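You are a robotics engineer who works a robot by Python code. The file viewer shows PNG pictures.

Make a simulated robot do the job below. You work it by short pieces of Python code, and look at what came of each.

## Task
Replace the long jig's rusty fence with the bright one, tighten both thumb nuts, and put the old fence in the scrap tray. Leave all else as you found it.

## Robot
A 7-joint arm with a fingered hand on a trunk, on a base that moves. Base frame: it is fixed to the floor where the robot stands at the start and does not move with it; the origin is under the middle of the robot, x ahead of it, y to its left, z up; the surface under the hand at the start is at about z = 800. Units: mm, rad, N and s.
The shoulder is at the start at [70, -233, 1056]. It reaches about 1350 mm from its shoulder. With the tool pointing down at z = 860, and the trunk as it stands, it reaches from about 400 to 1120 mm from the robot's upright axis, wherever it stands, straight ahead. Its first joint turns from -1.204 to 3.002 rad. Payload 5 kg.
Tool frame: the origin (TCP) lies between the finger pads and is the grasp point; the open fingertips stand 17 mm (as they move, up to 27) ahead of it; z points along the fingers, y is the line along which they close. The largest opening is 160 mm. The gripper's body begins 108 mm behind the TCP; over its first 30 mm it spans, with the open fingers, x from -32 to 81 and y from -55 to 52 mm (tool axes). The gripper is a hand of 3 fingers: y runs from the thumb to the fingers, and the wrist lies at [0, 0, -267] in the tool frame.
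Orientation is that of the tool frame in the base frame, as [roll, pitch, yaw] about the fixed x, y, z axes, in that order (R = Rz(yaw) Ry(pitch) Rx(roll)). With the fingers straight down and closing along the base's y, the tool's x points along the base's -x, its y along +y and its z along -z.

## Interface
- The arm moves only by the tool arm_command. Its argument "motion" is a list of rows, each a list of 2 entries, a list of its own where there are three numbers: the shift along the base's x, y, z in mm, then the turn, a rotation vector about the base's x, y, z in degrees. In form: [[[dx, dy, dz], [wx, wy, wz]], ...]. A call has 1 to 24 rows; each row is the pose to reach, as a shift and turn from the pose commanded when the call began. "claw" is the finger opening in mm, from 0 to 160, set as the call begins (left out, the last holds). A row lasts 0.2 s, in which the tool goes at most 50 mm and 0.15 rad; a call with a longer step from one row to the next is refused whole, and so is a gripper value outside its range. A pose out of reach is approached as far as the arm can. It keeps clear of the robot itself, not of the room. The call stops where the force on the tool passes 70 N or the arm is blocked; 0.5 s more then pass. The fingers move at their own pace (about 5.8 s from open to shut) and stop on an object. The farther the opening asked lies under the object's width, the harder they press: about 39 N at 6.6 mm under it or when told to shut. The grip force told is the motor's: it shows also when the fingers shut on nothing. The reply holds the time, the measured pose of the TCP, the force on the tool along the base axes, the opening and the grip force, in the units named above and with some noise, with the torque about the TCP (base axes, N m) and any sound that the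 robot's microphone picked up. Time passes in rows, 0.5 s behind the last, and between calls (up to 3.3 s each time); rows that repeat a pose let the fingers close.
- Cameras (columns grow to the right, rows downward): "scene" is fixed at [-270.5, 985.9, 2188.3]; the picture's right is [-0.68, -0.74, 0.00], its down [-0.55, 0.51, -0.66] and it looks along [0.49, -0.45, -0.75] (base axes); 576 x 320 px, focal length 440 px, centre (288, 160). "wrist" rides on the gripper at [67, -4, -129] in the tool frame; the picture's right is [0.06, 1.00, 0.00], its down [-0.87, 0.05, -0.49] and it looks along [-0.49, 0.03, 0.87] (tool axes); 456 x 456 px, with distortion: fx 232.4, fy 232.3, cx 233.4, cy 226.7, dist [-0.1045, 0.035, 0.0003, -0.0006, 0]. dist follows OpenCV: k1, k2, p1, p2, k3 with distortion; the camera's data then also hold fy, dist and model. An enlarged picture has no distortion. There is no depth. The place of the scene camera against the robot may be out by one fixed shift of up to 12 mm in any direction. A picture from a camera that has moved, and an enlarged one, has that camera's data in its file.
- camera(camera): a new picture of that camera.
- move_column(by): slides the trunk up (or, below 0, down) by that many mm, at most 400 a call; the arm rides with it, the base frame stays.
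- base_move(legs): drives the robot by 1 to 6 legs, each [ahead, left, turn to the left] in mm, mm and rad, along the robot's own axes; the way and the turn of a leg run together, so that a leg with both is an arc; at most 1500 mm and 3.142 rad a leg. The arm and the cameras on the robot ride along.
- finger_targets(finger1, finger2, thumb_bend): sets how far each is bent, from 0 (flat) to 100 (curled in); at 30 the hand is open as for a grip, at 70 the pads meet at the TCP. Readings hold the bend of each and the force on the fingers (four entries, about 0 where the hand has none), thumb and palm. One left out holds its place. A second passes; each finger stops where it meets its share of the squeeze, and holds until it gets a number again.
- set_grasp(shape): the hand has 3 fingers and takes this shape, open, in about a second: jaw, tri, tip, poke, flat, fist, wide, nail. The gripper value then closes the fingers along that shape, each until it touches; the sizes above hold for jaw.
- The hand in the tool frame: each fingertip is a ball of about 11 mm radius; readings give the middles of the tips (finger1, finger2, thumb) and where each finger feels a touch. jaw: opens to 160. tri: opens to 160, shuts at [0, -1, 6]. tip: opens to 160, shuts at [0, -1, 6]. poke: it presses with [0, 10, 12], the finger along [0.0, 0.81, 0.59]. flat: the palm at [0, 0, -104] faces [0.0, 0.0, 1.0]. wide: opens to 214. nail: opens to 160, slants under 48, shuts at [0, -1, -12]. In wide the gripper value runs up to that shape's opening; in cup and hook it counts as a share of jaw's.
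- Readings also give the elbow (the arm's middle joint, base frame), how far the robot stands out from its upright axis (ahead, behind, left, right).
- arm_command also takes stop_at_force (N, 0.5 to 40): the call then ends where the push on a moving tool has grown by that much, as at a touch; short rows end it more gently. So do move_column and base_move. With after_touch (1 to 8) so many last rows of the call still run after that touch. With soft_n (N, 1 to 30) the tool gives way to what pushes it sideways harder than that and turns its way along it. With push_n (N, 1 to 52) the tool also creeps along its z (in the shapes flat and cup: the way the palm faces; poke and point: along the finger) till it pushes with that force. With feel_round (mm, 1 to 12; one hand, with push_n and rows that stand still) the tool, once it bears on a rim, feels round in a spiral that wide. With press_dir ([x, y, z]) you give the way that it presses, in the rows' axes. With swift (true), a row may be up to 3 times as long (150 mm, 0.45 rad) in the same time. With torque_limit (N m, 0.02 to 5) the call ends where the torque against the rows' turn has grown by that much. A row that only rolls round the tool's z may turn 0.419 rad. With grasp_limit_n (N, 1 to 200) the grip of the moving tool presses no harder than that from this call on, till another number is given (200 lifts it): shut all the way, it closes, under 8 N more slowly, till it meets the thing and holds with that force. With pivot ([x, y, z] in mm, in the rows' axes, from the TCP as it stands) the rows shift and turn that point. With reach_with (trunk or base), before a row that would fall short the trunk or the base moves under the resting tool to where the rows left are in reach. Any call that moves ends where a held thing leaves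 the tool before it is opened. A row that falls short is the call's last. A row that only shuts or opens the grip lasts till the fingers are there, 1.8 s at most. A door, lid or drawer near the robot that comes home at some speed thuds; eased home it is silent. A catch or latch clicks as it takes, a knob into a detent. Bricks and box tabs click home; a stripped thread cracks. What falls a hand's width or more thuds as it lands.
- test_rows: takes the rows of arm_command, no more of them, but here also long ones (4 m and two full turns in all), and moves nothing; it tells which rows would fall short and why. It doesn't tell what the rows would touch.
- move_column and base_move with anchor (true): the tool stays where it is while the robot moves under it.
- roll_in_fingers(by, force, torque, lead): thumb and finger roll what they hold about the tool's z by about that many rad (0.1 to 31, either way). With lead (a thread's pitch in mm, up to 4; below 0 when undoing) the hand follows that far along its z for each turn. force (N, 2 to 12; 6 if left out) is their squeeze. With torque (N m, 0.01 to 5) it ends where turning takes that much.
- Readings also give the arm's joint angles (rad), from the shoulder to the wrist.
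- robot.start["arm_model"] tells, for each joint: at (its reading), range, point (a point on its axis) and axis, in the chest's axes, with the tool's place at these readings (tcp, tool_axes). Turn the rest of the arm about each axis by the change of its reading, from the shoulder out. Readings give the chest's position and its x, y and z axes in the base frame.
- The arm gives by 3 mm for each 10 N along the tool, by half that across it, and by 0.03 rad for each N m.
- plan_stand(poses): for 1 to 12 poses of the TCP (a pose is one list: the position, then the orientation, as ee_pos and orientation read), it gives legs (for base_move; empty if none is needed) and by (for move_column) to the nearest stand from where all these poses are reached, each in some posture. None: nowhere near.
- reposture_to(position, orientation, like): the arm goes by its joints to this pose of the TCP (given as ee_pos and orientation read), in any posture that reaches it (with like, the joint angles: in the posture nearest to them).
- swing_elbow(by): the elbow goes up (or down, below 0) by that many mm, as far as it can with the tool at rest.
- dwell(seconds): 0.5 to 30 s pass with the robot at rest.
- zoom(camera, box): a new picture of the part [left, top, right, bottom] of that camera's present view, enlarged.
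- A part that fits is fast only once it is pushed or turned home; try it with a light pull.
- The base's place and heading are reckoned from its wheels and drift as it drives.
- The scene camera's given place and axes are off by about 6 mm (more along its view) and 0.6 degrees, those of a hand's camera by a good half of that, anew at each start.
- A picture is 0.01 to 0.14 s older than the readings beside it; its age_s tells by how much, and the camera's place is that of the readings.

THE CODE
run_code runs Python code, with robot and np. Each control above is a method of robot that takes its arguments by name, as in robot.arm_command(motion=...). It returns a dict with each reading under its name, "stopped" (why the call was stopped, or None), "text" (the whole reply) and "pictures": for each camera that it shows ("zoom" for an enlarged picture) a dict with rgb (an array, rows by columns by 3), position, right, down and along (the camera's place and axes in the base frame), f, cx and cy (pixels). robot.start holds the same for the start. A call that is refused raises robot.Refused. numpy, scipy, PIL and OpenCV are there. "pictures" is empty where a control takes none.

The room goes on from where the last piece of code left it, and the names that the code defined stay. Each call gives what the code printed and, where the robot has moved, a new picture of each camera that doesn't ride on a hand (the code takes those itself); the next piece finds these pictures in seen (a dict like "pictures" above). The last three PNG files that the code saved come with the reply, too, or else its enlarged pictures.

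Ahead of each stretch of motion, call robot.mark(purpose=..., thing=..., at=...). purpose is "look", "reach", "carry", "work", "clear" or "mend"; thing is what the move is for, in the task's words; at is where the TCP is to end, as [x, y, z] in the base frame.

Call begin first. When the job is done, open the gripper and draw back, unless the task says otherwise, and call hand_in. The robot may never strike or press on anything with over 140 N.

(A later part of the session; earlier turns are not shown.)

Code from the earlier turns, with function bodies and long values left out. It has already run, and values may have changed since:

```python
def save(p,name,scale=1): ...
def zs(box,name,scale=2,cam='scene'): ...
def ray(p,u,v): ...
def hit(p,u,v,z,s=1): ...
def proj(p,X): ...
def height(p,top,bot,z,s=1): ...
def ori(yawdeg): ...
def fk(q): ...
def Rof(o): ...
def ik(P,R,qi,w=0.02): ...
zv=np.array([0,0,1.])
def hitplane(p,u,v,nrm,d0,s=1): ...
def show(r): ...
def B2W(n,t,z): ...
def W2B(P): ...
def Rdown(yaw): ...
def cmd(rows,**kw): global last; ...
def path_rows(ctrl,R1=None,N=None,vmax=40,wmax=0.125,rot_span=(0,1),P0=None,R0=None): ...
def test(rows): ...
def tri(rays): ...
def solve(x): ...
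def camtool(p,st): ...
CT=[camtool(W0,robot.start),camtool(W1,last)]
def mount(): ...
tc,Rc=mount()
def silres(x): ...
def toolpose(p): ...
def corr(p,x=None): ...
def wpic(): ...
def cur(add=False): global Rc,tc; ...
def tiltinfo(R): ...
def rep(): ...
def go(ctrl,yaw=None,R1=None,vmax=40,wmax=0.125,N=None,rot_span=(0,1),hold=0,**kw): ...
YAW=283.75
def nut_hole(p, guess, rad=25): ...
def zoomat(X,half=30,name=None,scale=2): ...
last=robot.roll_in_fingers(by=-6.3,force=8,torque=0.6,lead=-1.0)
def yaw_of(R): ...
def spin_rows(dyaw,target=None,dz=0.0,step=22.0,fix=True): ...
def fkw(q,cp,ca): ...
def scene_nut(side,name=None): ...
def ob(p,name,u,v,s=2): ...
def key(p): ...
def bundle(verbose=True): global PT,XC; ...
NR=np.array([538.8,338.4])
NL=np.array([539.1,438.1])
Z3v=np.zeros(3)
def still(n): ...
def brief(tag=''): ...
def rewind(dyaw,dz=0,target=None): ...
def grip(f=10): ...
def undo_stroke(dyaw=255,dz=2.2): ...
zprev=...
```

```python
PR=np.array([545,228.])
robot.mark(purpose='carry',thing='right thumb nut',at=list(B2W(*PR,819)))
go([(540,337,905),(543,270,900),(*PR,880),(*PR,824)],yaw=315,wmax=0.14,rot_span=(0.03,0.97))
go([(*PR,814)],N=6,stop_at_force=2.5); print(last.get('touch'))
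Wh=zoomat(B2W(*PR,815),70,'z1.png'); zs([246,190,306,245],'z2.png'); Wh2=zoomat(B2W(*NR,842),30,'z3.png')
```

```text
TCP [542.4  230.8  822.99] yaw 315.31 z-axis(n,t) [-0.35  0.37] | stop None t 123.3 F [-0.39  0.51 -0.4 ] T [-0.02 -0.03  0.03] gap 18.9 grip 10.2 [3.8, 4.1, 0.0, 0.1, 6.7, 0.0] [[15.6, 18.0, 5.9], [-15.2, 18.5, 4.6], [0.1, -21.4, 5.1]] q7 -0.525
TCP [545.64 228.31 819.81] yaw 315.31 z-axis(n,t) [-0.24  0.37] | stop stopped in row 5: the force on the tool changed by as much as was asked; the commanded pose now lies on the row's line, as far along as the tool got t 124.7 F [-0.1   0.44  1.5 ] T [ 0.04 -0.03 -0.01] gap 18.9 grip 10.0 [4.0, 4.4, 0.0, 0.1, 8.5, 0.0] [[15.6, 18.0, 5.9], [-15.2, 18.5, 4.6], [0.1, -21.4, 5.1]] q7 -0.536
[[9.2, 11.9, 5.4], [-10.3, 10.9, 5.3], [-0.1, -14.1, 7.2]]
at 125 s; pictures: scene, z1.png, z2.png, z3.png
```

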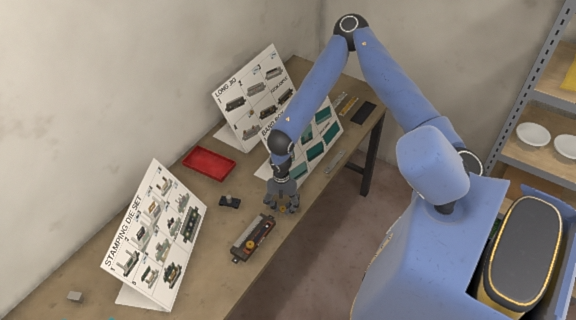

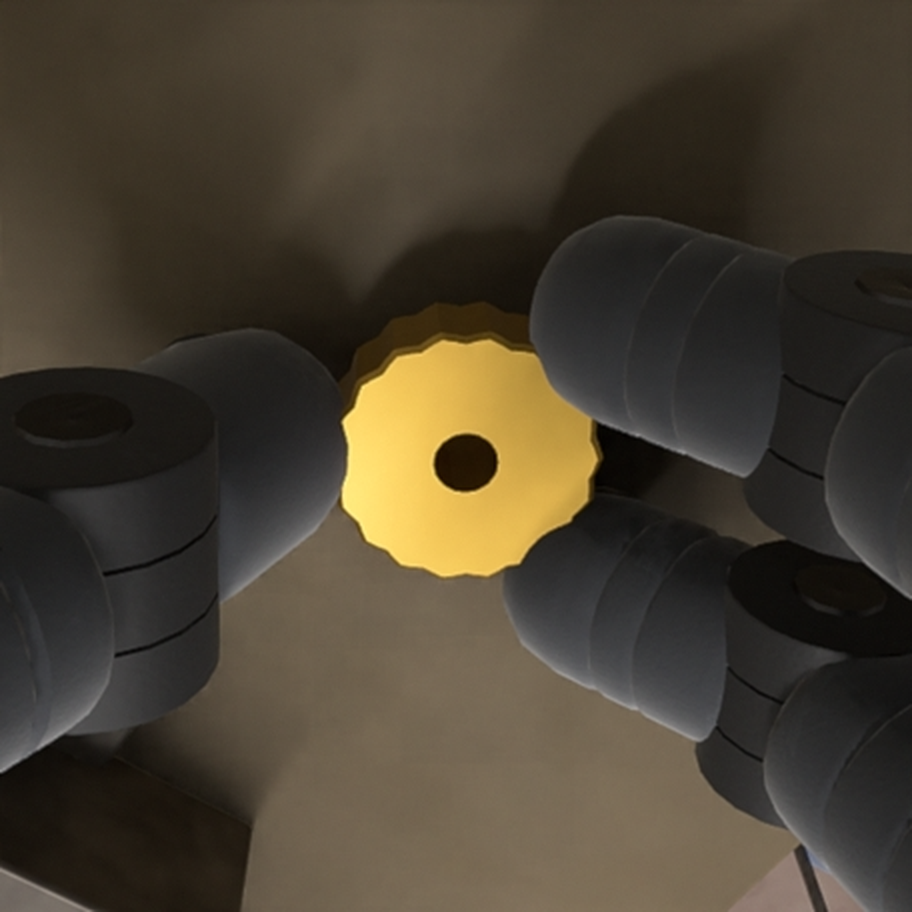

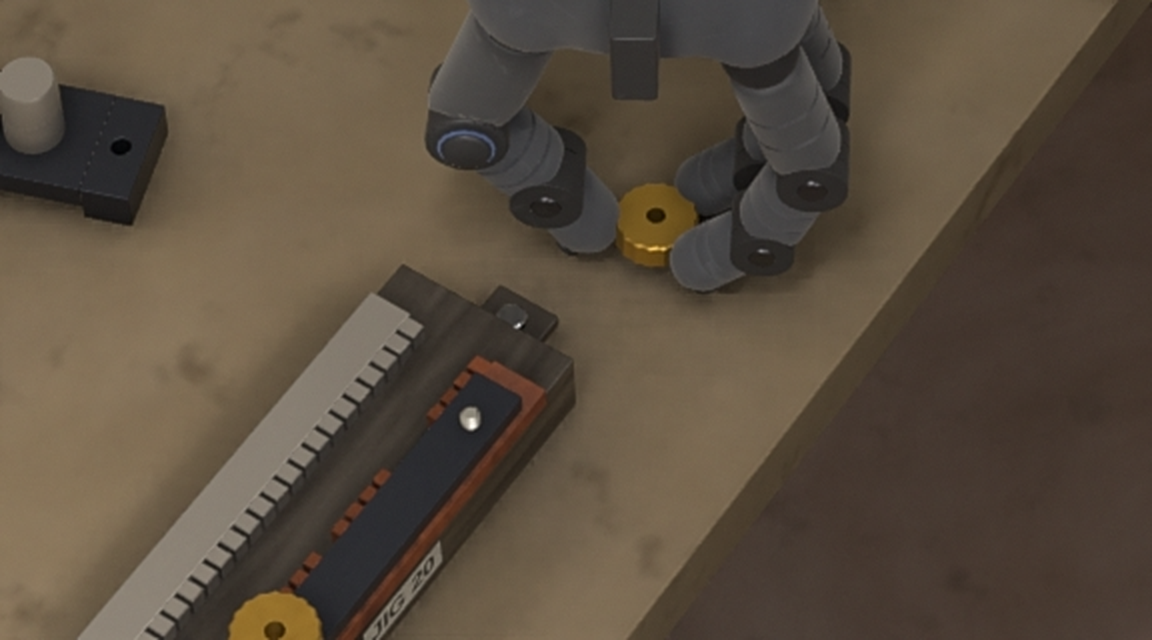

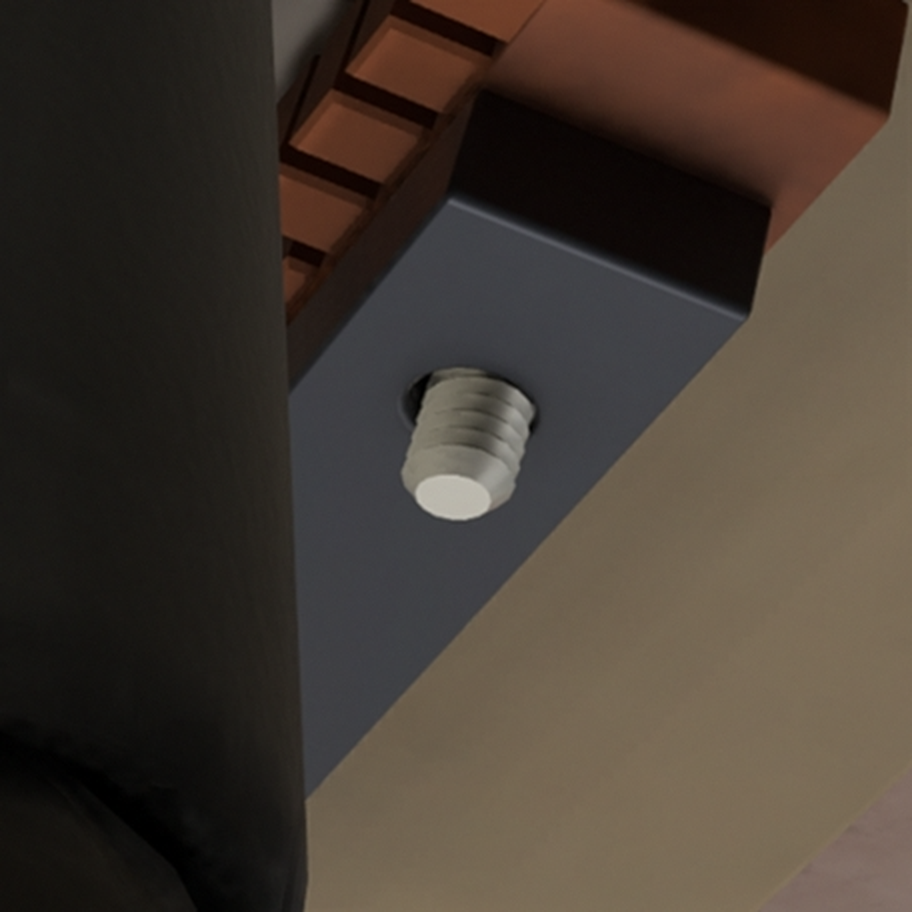

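```python
robot.mark(purpose='clear',thing='right thumb nut',at=list(B2W(*PR,850)))
cmd([(zv*0.3,Z3v)]*3,claw=36); brief('open')
robot.mark(purpose='reach',thing='left thumb nut',at=list(B2W(*NL,860.5)))
go([(*PR,900),(543,260,935),(539,430,930),(*NL,915),(*NL,880)],yaw=180,wmax=0.14,rot_span=(0.08,1))
Wi=zoomat(B2W(*NL,855),40,'z1.png'); h,ar=nut_hole(Wi,proj(corr(Wi),B2W(*NL,855.2)),45); print(ar,W2B(hit(corr(Wi),*h,855.2)))
zs([236,190,306,255],'z2.png')
```

```text
open TCP [544.54 227.24 818.77] stop None t 126.6 F [-0.17 -0.29  0.26] Tz 0.0 gap 33.2 [0.1, 0.0, 0.0, 0.0, 0.0, 0.0] q7 -0.534 
TCP [541.38 438.63 880.12] yaw 179.67 z-axis(n,t) [-0.25 -0.06] | stop None t 131.3 F [ 1.04 -0.36  0.3 ] T [0.   0.01 0.  ] gap 35.4 grip 0.1 [0.0, 0.1, 0.0, 0.0, 0.0, 0.1] [[14.5, 27.6, 6.1], [-14.4, 27.2, 7.3], [-0.3, -29.7, 4.8]] q7 2.068
1793 [539.36 437.6  855.2 ]
at 131 s; pictures: scene, z1.png, z2.png
```

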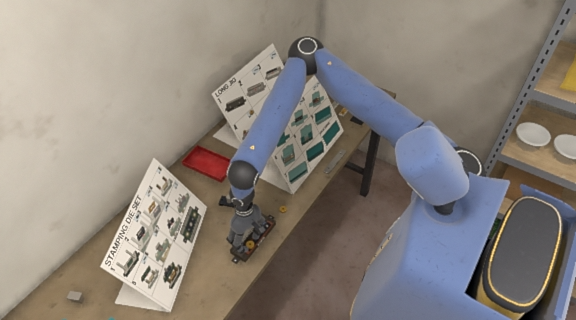

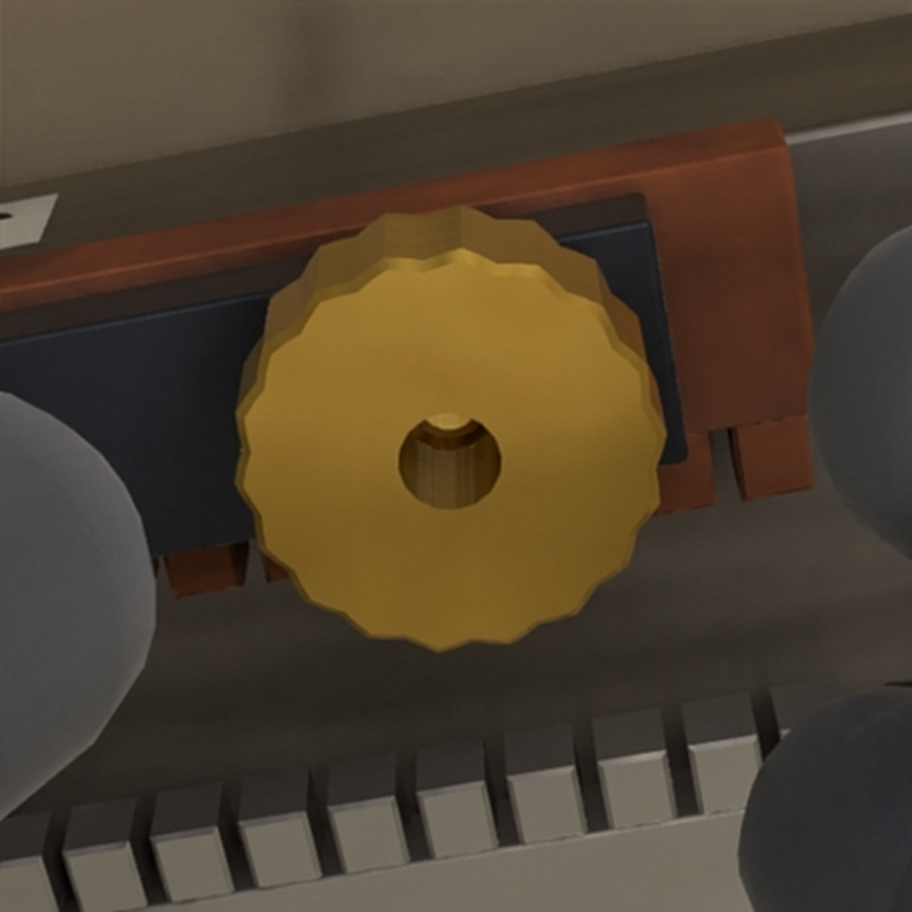

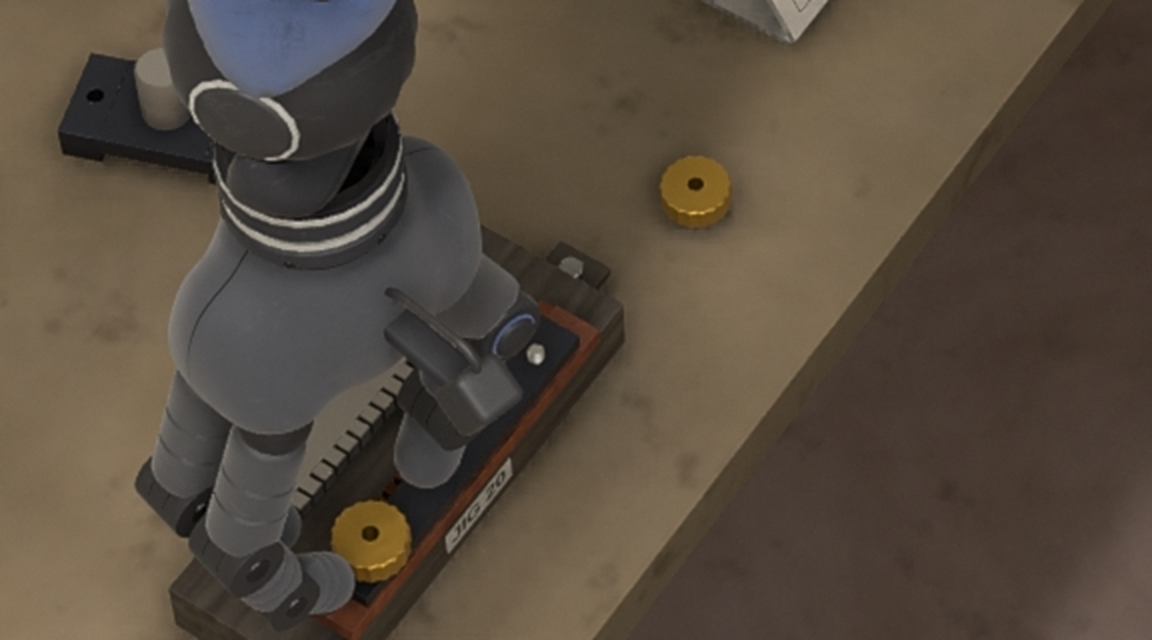

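```python
print(mount()[0],tc,np.std([c[0] for c in CT],0),W2B(last['ee_pos']))
zc=(880.12+W2B(last['ee_pos'])[2])/2
d=B2W(-2.0,-0.9,860.7-zc)
cmd([(d*np.array([min(1,2*s),min(1,2*s),s]),Z3v) for s in (0.2,0.45,0.7,0.9,1)],stop_at_force=5); brief('down')
robot.mark(purpose='work',thing='left thumb nut',at=list(B2W(*NL,862)))
cmd(still(5),claw=10,grasp_limit_n=30); rep(); print(last.get('touch'),scene_nut('L'))
zoomat(B2W(*NL,855),50,'z1.png')
cmd([(Z3v,zv*a) for a in (3,7,12,18,24,30)],stop_at_force=20,torque_limit=1.0); rep(); print(last.get('touch'),scene_nut('L'))
zoomat(B2W(*NL,855),50,'z2.png')
```

```text
[  66.77   -4.4  -129.73] [  67.37   -4.82 -129.4 ] [0.86 0.77 0.9 ] [540.29 437.9  880.4 ]
down TCP [538.49 438.4  861.4 ] stop None t 132.6 F [-0.15 -0.17  0.2 ] Tz 0.02 gap 35.4 [0.0, 0.0, 0.0, 0.0, 0.0, 0.0] q7 2.066 
TCP [538.67 437.   862.7 ] yaw 179.81 z-axis(n,t) [-0.28 -0.14] | stop None t 134.1 F [-2.93 -5.97  0.3 ] T [-0.01  0.    0.02] gap 20.8 grip 29.9 [10.3, 13.1, 0.0, 0.1, 26.6, 0.0] [[15.3, 15.4, 3.4], [-14.9, 16.7, 5.3], [-0.6, -19.4, 3.7]] q7 2.066
[[9.1, 11.9, 5.9], [-11.0, 9.4, 5.4], [-0.8, -11.6, 4.6]] (855.01, 0.2, 499)
TCP [538.27 437.25 861.  ] yaw 209.63 z-axis(n,t) [-0.32 -0.38] | stop None t 135.8 F [ 0.61 -5.    0.8 ] T [ 0.    0.02 -0.06] gap 20.7 grip 30.1 [10.8, 14.9, 0.0, 0.0, 26.6, 0.0] [[15.3, 15.4, 3.4], [-14.9, 16.7, 5.3], [-0.6, -19.4, 3.7]] q7 1.553
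[[9.2, 12.0, 5.2], [-11.1, 10.5, 5.1], [-1.5, -12.6, 4.4]] None
at 136 s; pictures: scene, z1.png, z2.png
```

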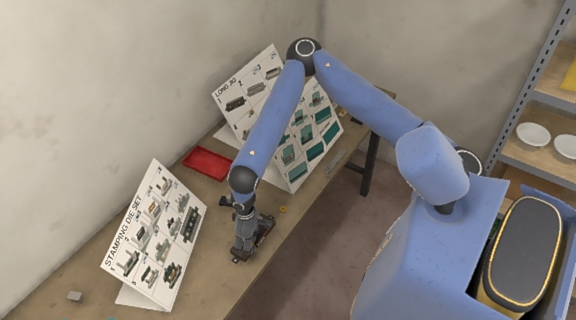

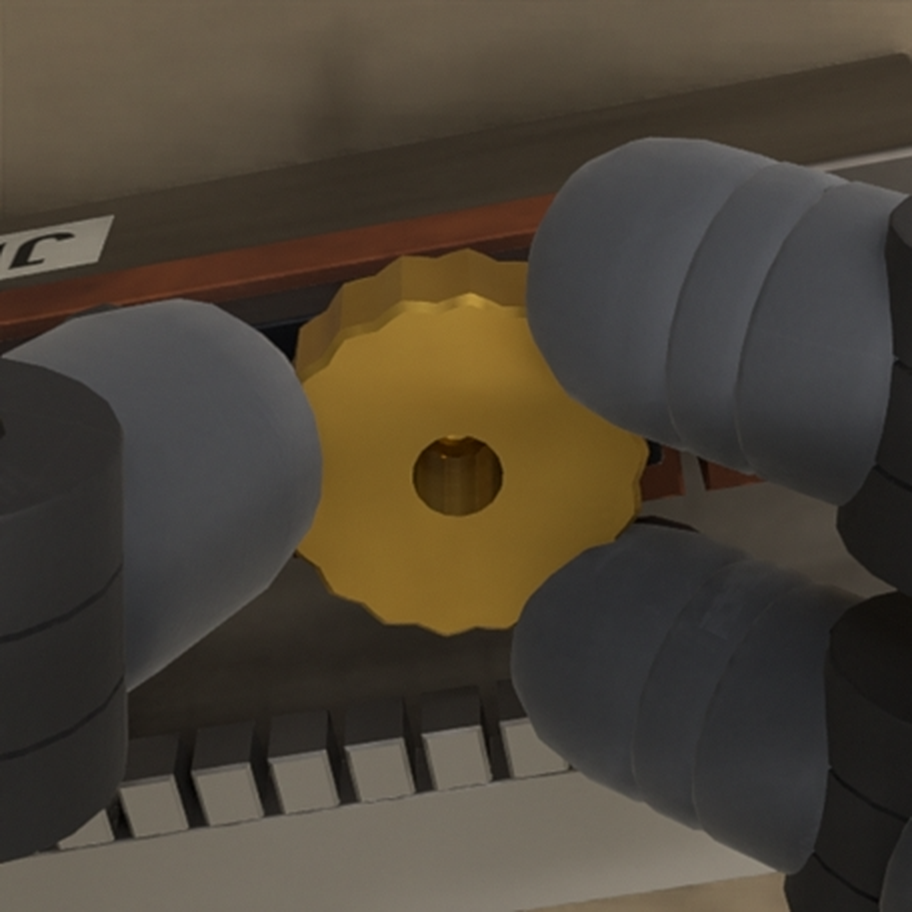

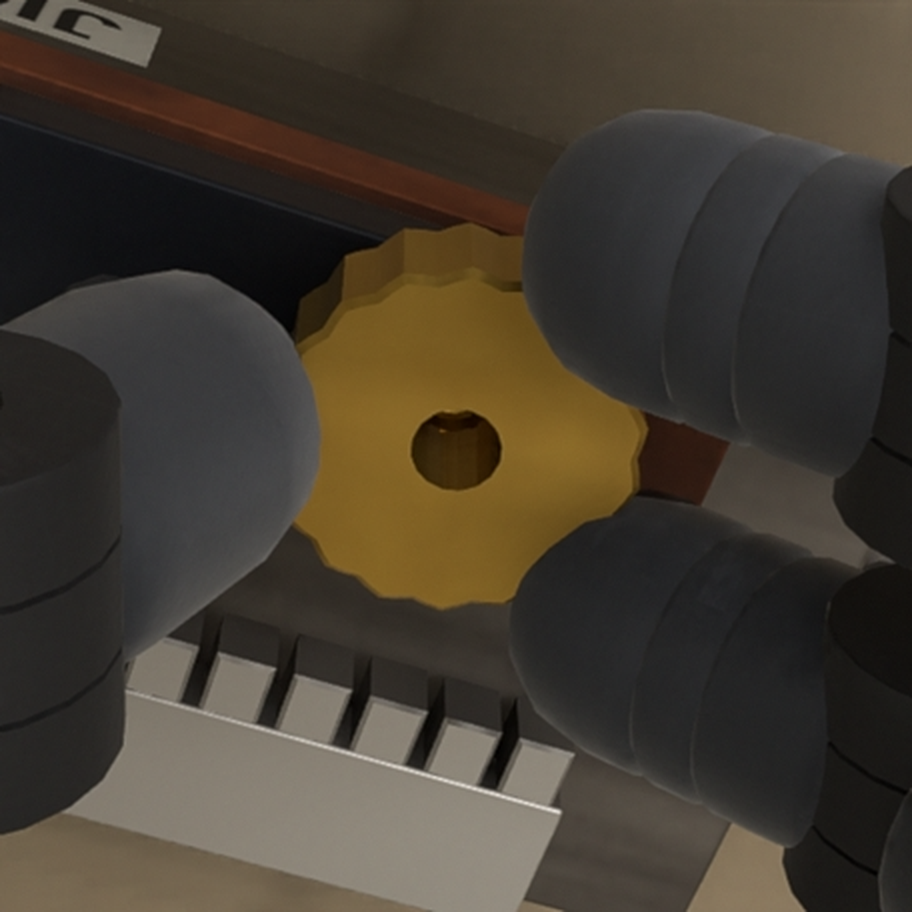

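```python
cmd(spin_rows(235,dz=0.8,step=16,fix=False),stop_at_force=15,grasp_limit_n=12); brief('stroke'); m=scene_nut('L'); print(m)
dzl=0.8
for i in range(5):
    rewind(-290,dz=-dzl+(0.3 if i>2 else 0)); grip()
    dzl=0.85 if i<3 else 2.5
    undo_stroke(290,dz=dzl); m2=scene_nut('L','z2.png'); print(m2)
    if m2 is None or m is None or abs(m2[0]-m[0]-0.82)>0.3 or m2[1]>0.6: break
    m=m2
Wg=zoomat(B2W(*NL,860),70,'z1.png')
```

```text
stroke TCP [539.07 437.09 862.01] stop None t 139.6 F [-1.38  3.54  2.5 ] Tz -0.01 gap 19.5 [4.3, 6.1, 0.1, 0.1, 9.9, 0.0] q7 -2.447 
(855.42, 0.1, 342)
rewind TCP [537.68 440.49 862.63] stop None t 145.3 F [-0.32 -0.02 -0.5 ] Tz -0.01 gap 35.8 [0.0, 0.1, 0.0, 0.0, 0.1, 0.0] q7 2.499 
grip TCP [536.85 438.34 861.61] stop None t 147.0 F [-1.77 -2.11  0.22] Tz -0.02 gap 22.4 [0.9, 2.8, 0.0, 0.1, 8.1, 0.1] q7 2.496 
stroke TCP [538.1  437.53 861.78] stop None t 151.5 F [-0.7   1.31  1.2 ] Tz -0.04 gap 20.2 [2.8, 3.2, 0.0, 0.1, 5.4, 0.0] q7 -2.447 
(856.61, 0.22, 480)
at 152 s; pictures: scene, z2.png, z1.png
```

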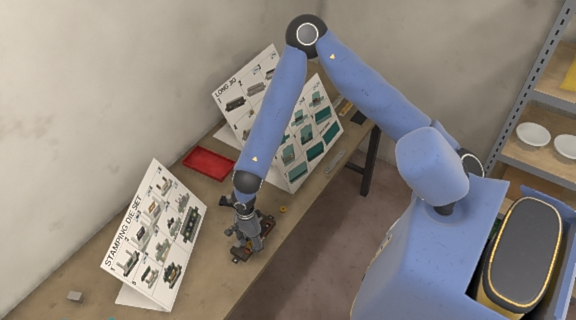

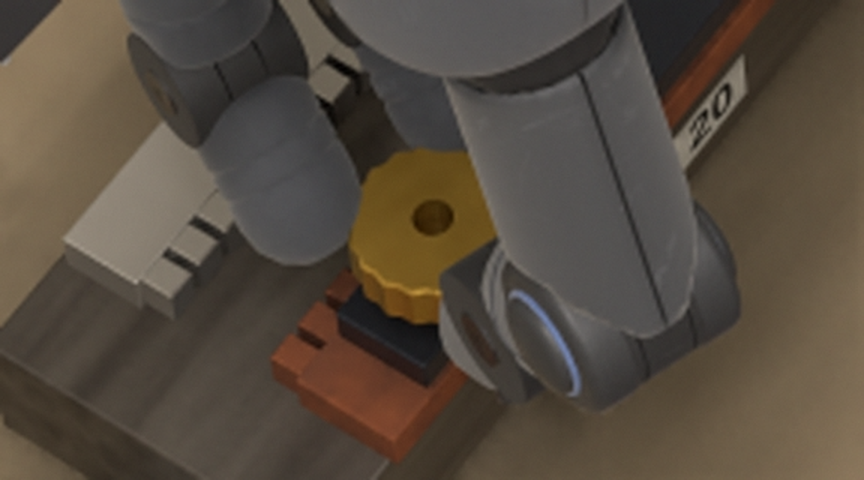

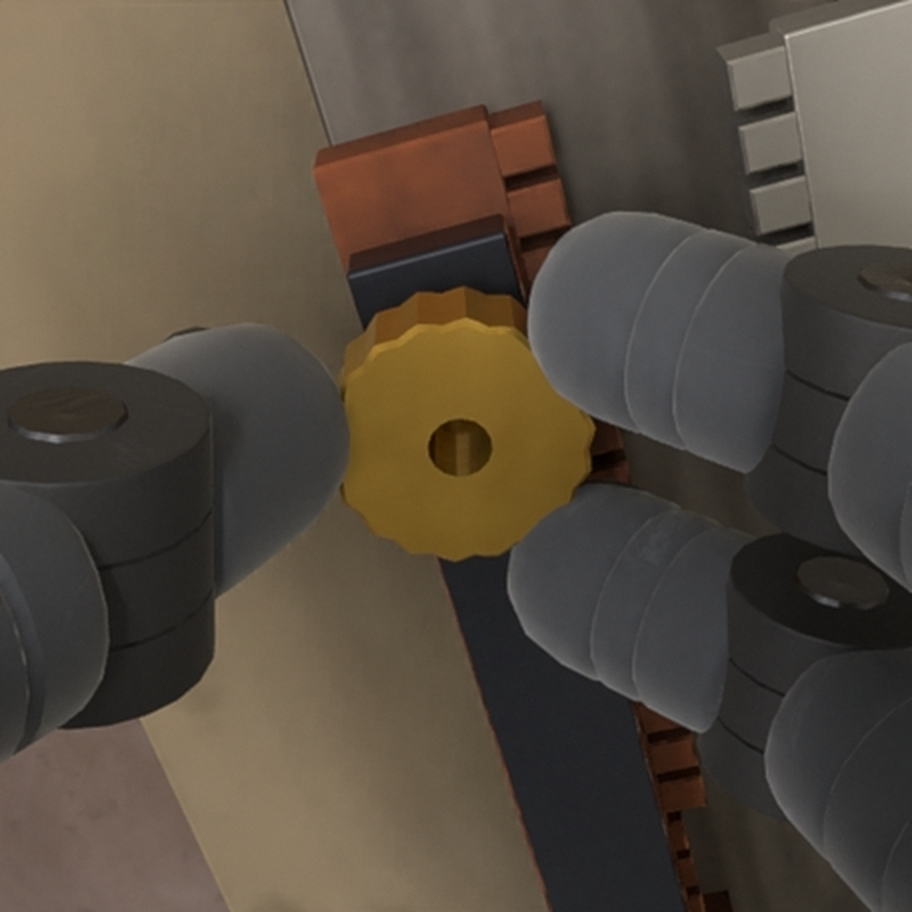

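```python
tot=555
for i in range(1,5):
    rewind(-290,dz=-dzl); grip()
    dzl=0.85 if i<3 else 2.4
    undo_stroke(290,dz=dzl); tot+=290; m2=scene_nut('L','z2.png'); print(m2,855+tot/360)
    if m2 is None or abs(m2[0]-855-tot/360)>0.5 or m2[1]>0.7: break
Wg=zoomat(B2W(*NL,860),70,'z1.png')
```

```text
rewind TCP [537.83 437.47 860.11] stop None t 157.2 F [ 0.7  -0.48 -0.8 ] Tz 0.01 gap 34.7 [0.0, 0.0, 0.0, 0.0, 0.1, 0.0] q7 2.499 
grip TCP [537.33 436.7  860.29] stop None t 158.6 F [-1.59 -1.73  0.15] Tz 0.02 gap 21.8 [1.6, 2.9, 0.1, 0.0, 7.9, 0.1] q7 2.498 
stroke TCP [537.49 438.17 861.44] stop None t 163.0 F [-0.71  4.2  -0.9 ] Tz -0.02 gap 19.6 [2.6, 3.5, 0.0, 0.0, 8.0, 0.1] q7 -2.449 
(857.46, 0.26, 491) 857.3472222222222
rewind TCP [539.57 437.83 860.15] stop None t 169.5 F [0.22 0.46 0.2 ] Tz -0.02 gap 34.9 [0.0, 0.0, 0.0, 0.1, 0.0, 0.0] q7 2.494 
grip TCP [537.51 436.37 860.59] stop None t 170.9 F [-1.67 -1.99  0.05] Tz -0.03 gap 23.1 [1.3, 2.2, 0.0, 0.0, 7.8, 0.0] q7 2.491 
stroke TCP [536.84 437.27 862.05] stop None t 175.4 F [-4.29 -0.27  0.  ] Tz -0.03 gap 19.6 [3.1, 3.3, 0.1, 0.1, 9.0, 0.0] q7 -2.449 
(858.28, 0.21, 488) 858.1527777777778
rewind TCP [538.33 439.63 861.14] stop None t 181.5 F [-0.49  0.12  0.4 ] Tz -0.01 gap 35.3 [0.0, 0.0, 0.0, 0.1, 0.0, 0.1] q7 2.496 
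grip TCP [536.97 438.15 860.74] stop None t 182.8 F [-1.69 -1.67  0.11] Tz 0.01 gap 22.3 [1.2, 2.2, 0.0, 0.0, 7.6, 0.0] q7 2.492 
stroke TCP [538.46 438.95 861.58] stop None t 187.3 F [-0.    2.89 -1.5 ] Tz -0.02 gap 20.4 [2.7, 4.0, 0.1, 0.1, 7.5, 0.1] q7 -2.447 
(859.08, 0.27, 482) 858.9583333333334
rewind TCP [538.17 438.18 860.36] stop None t 193.1 F [-0.68 -0.24  0.  ] Tz 0.01 gap 35.4 [0.0, 0.0, 0.1, 0.1, 0.1, 0.0] q7 2.499 
grip TCP [538.21 436.12 861.65] stop None t 194.8 F [-1.12 -1.1  -0.29] Tz 0.01 gap 19.4 [1.6, 2.6, 0.1, 0.1, 7.0, 0.1] q7 2.496 
stroke TCP [537.21 437.46 863.97] stop None t 199.4 F [-0.49  0.53 -0.2 ] Tz -0.01 gap 19.2 [4.4, 4.4, 0.0, 0.0, 6.7, 0.0] q7 -2.452 
(864.51, 0.81, 451) 859.7638888888889
at 199 s; pictures: scene, z2.png, z1.png
```

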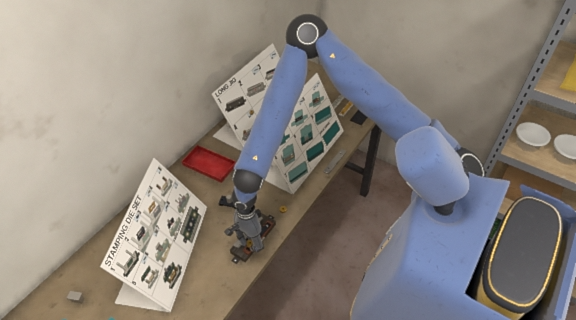

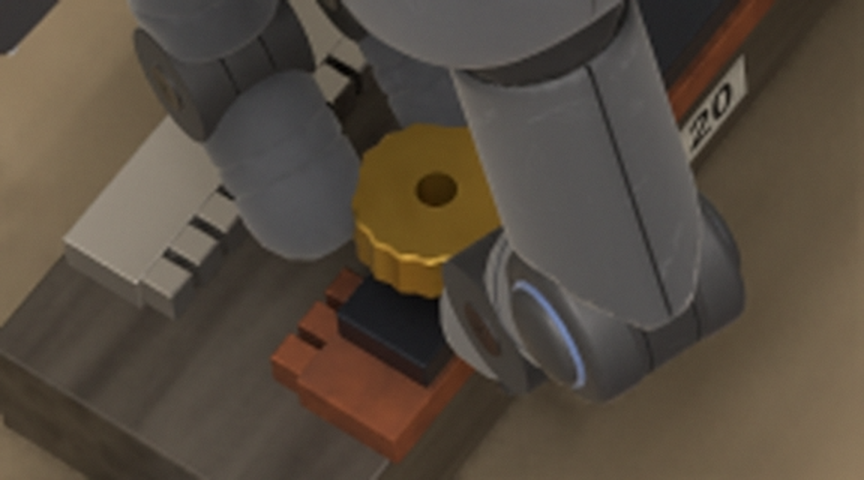

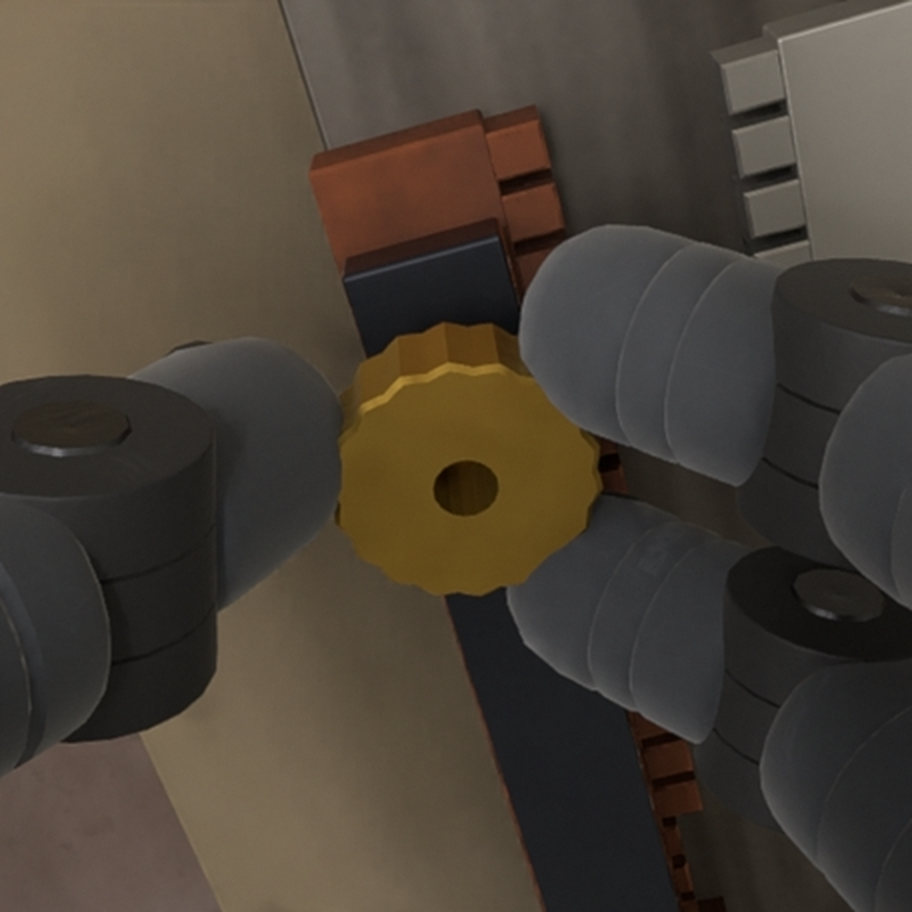

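```python
PL=np.array([545,552.])
robot.mark(purpose='carry',thing='left thumb nut',at=list(B2W(*PL,819)))
go([(537.5,438,905),(542,505,900),(*PL,880),(*PL,825)],yaw=335,wmax=0.14,rot_span=(0.03,0.97))
go([(*PL,814)],N=6,stop_at_force=2.5); print(last.get('touch'))
Wh=zoomat(B2W(*PL,815),70,'z1.png'); zs([205,225,270,285],'z2.png')
```

```text
TCP [545.12 550.76 825.1 ] yaw 335.19 z-axis(n,t) [-0.36  0.08] | stop None t 203.4 F [-0.07  0.12 -1.2 ] T [-0.01 -0.01  0.  ] gap 19.2 grip 10.0 [4.6, 4.6, 0.1, 0.0, 7.0, 0.0] [[15.2, 17.1, 5.1], [-14.6, 18.9, 5.7], [0.2, -20.8, 4.3]] q7 -0.579
TCP [544.56 553.7  818.79] yaw 335.11 z-axis(n,t) [-0.21  0.14] | stop stopped in row 5: the force on the tool changed by as much as was asked; the commanded pose now lies on the row's line, as far along as the tool got t 204.9 F [ 0.27 -0.58  0.8 ] T [ 0.02 -0.01  0.01] gap 18.5 grip 10.3 [4.5, 4.6, 0.1, 0.0, 7.7, 0.1] [[15.2, 17.1, 5.1], [-14.6, 18.9, 5.7], [0.5, -21.1, 5.2]] q7 -0.581
[[9.0, 9.6, 5.4], [-10.1, 12.5, 5.6], [-0.2, -13.0, 6.5]]
at 205 s; pictures: scene, z1.png, z2.png
```

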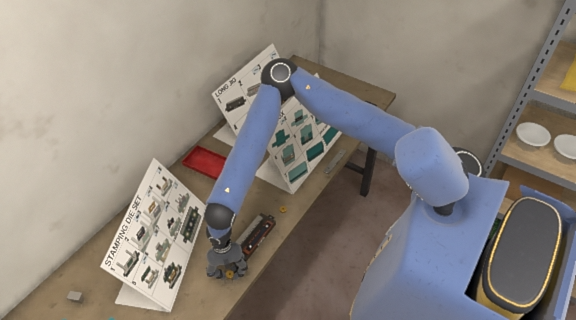

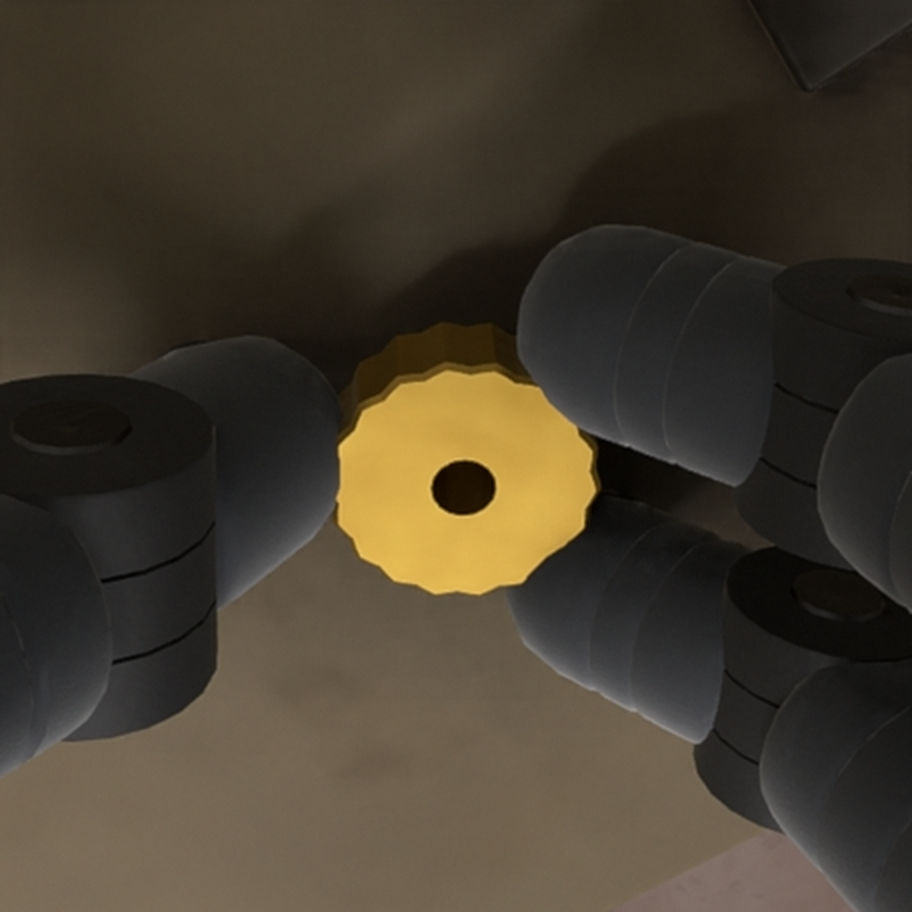

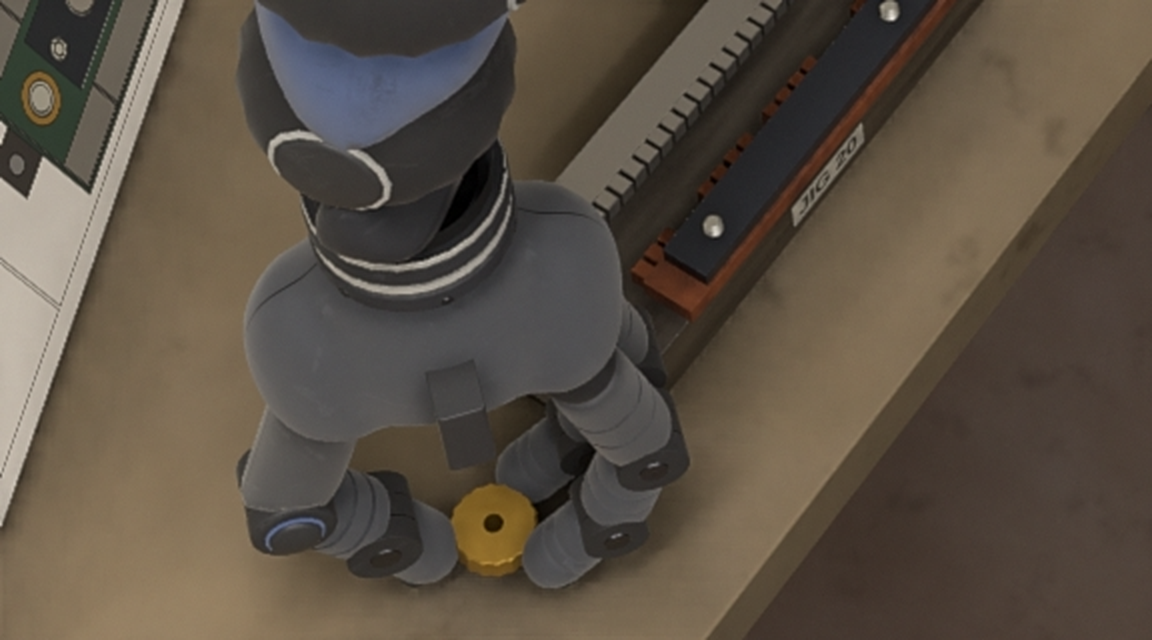

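```python
robot.mark(purpose='clear',thing='left thumb nut',at=list(B2W(545,540,880)))
cmd([(zv*0.2,Z3v)]*3,claw=38); brief('open')
go([(*PL,860),(545,535,885)],yaw=322,rot_span=(0.3,1),vmax=25,claw=60)
robot.mark(purpose='reach',thing='clamp bar',at=list(B2W(539,388,850)))
last=robot.set_grasp(shape='nail'); rep()
go([(542,450,900),(539,388,895),(539,388,868)],yaw=YAW,N=18,claw=34)
Wj=zs([130,120,350,340],'z1.png',cam='wrist'); zs([215,205,290,285],'z2.png')
```

```text
open TCP [544.45 553.69 818.62] stop None t 206.8 F [ 0.    0.22 -0.07] Tz -0.03 gap 36.9 [0.0, 0.4, 0.0, 0.1, 0.7, 0.1] q7 -0.583 
TCP [545.23 534.99 884.38] yaw 322.15 z-axis(n,t) [-0.35  0.12] | stop None t 208.0 F [-0.27  0.17  0.6 ] T [ 0.02  0.   -0.01] gap 59.6 grip 0.1 [0.0, 0.1, 0.0, 0.1, 0.0, 0.0] [[15.2, 39.9, 5.4], [-15.5, 39.4, 6.7], [-0.7, -42.0, 5.0]] q7 -0.361
TCP [545.29 536.84 884.02] yaw 322.22 z-axis(n,t) [-0.34  0.06] | stop None t 208.9 F [ 0.22  0.46 -0.2 ] T [-0.02  0.04  0.04] gap 160.0 grip 0.0 [0.0, 0.0, 0.0, 0.0, 0.0, 0.0] [[15.2, 89.2, 7.0], [-15.4, 89.6, 7.2], [-0.2, -92.0, 5.9]] q7 -0.363
TCP [537.63 386.91 869.19] yaw 283.42 z-axis(n,t) [-0.05 -0.18] | stop None t 212.8 F [0.19 0.78 0.3 ] T [-0.01 -0.02 -0.04] gap 35.1 grip 0.0 [0.0, 0.1, 0.0, 0.0, 0.0, 0.0] [[14.9, 26.9, -12.1], [-15.1, 27.5, -11.4], [-0.4, -28.9, -13.3]] q7 0.237
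at 213 s; pictures: scene, z1.png, z2.png
```

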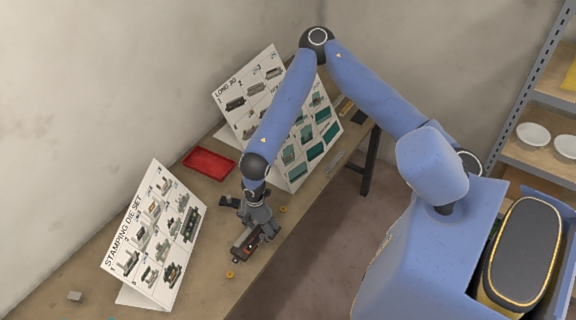

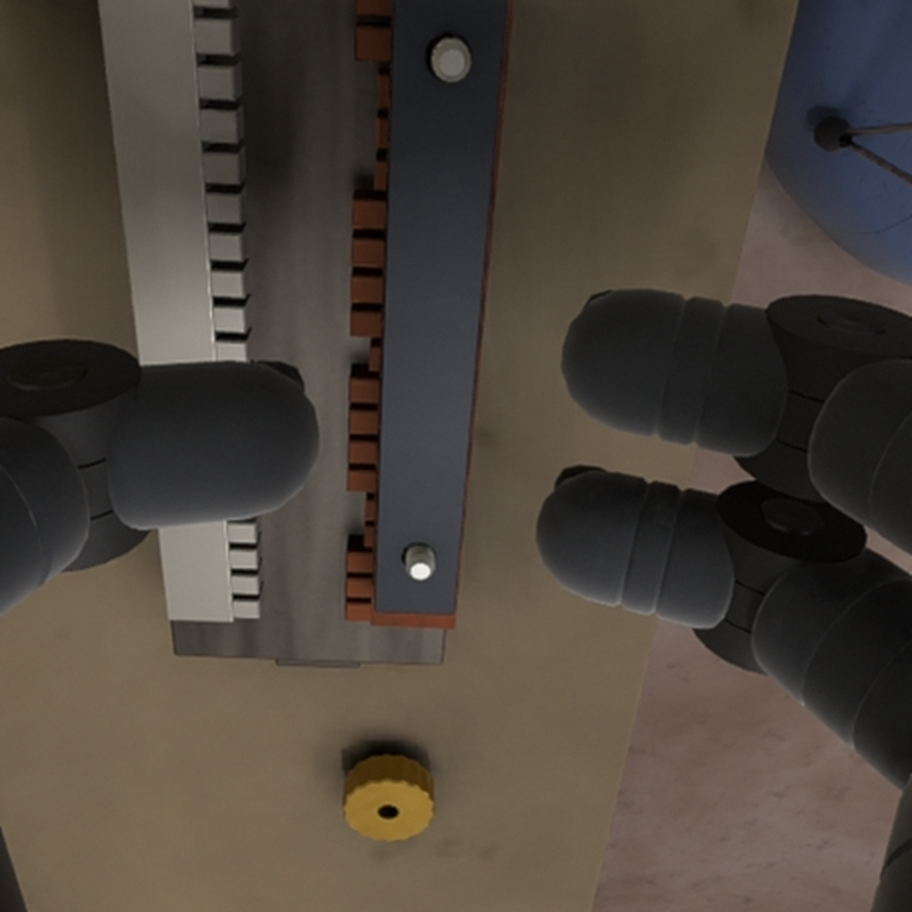

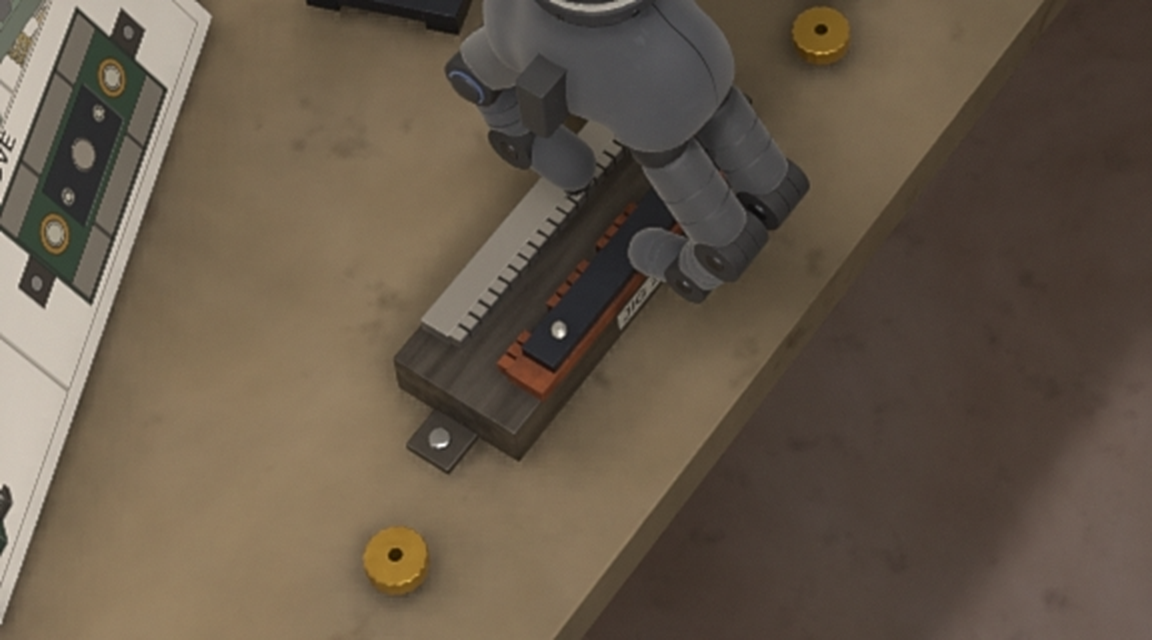

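```python
Wk=zs([180,180,290,290],'z1.png',cam='wrist'); stk=dict(last)
Wk1=zoomat(B2W(*NR,840),45,'z2.png'); Wk2=zoomat(B2W(*NL,840),30,'z3.png')
```

```text
at 213 s; pictures: z1.png, z2.png, z3.png
```

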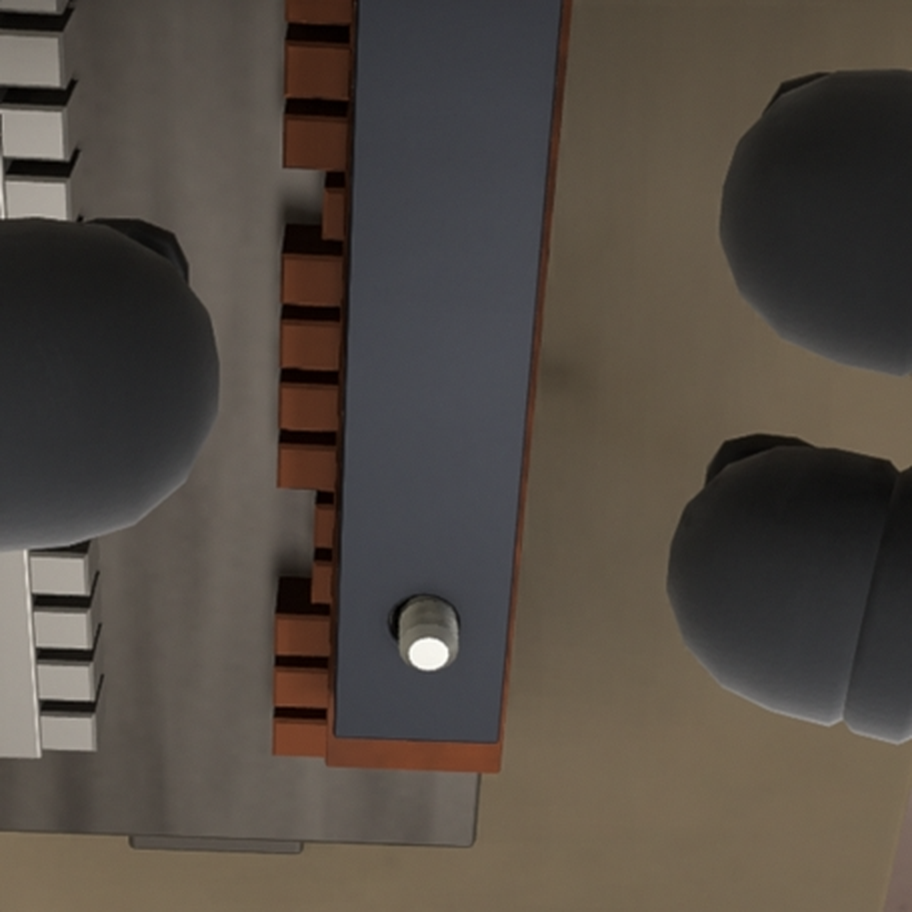

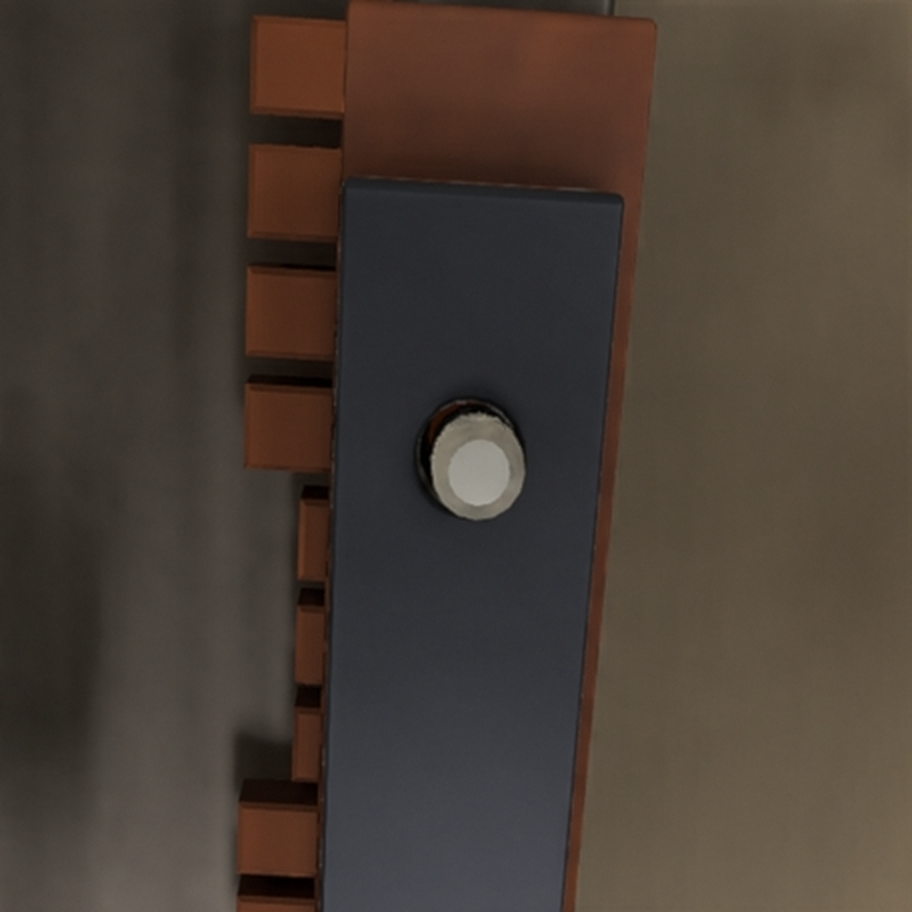

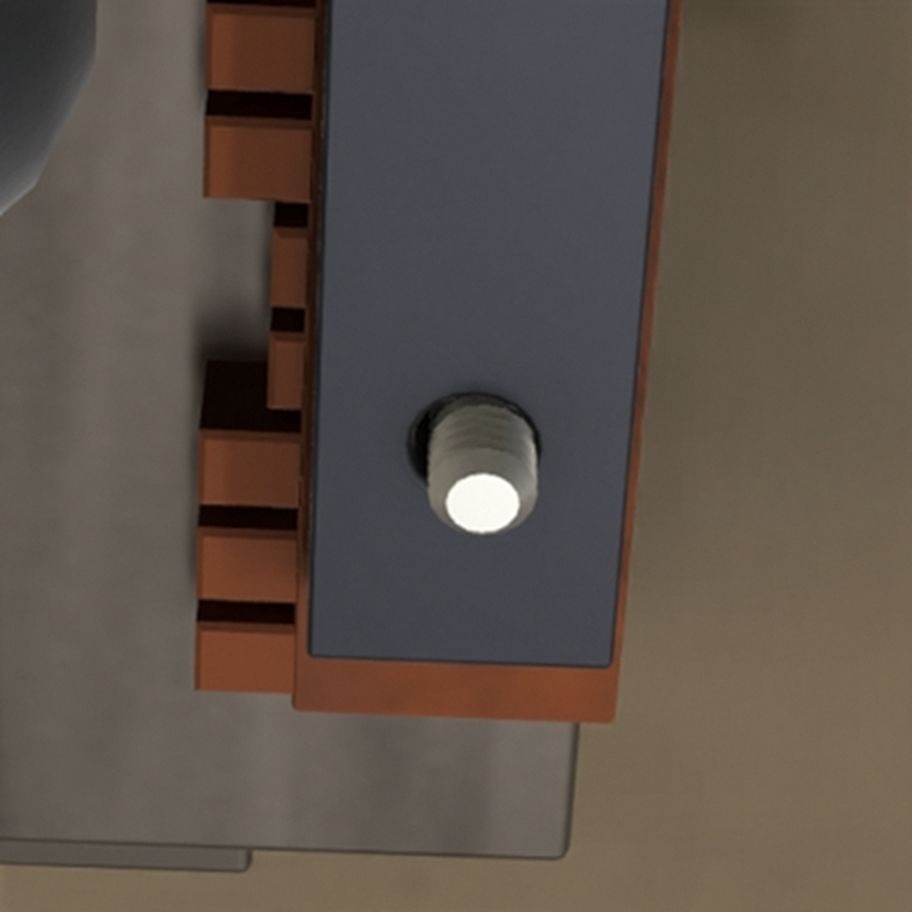

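```python
Zk=zs([244,215,274,245],'z1.png')
```

```text
at 213 s; pictures: z1.png
```

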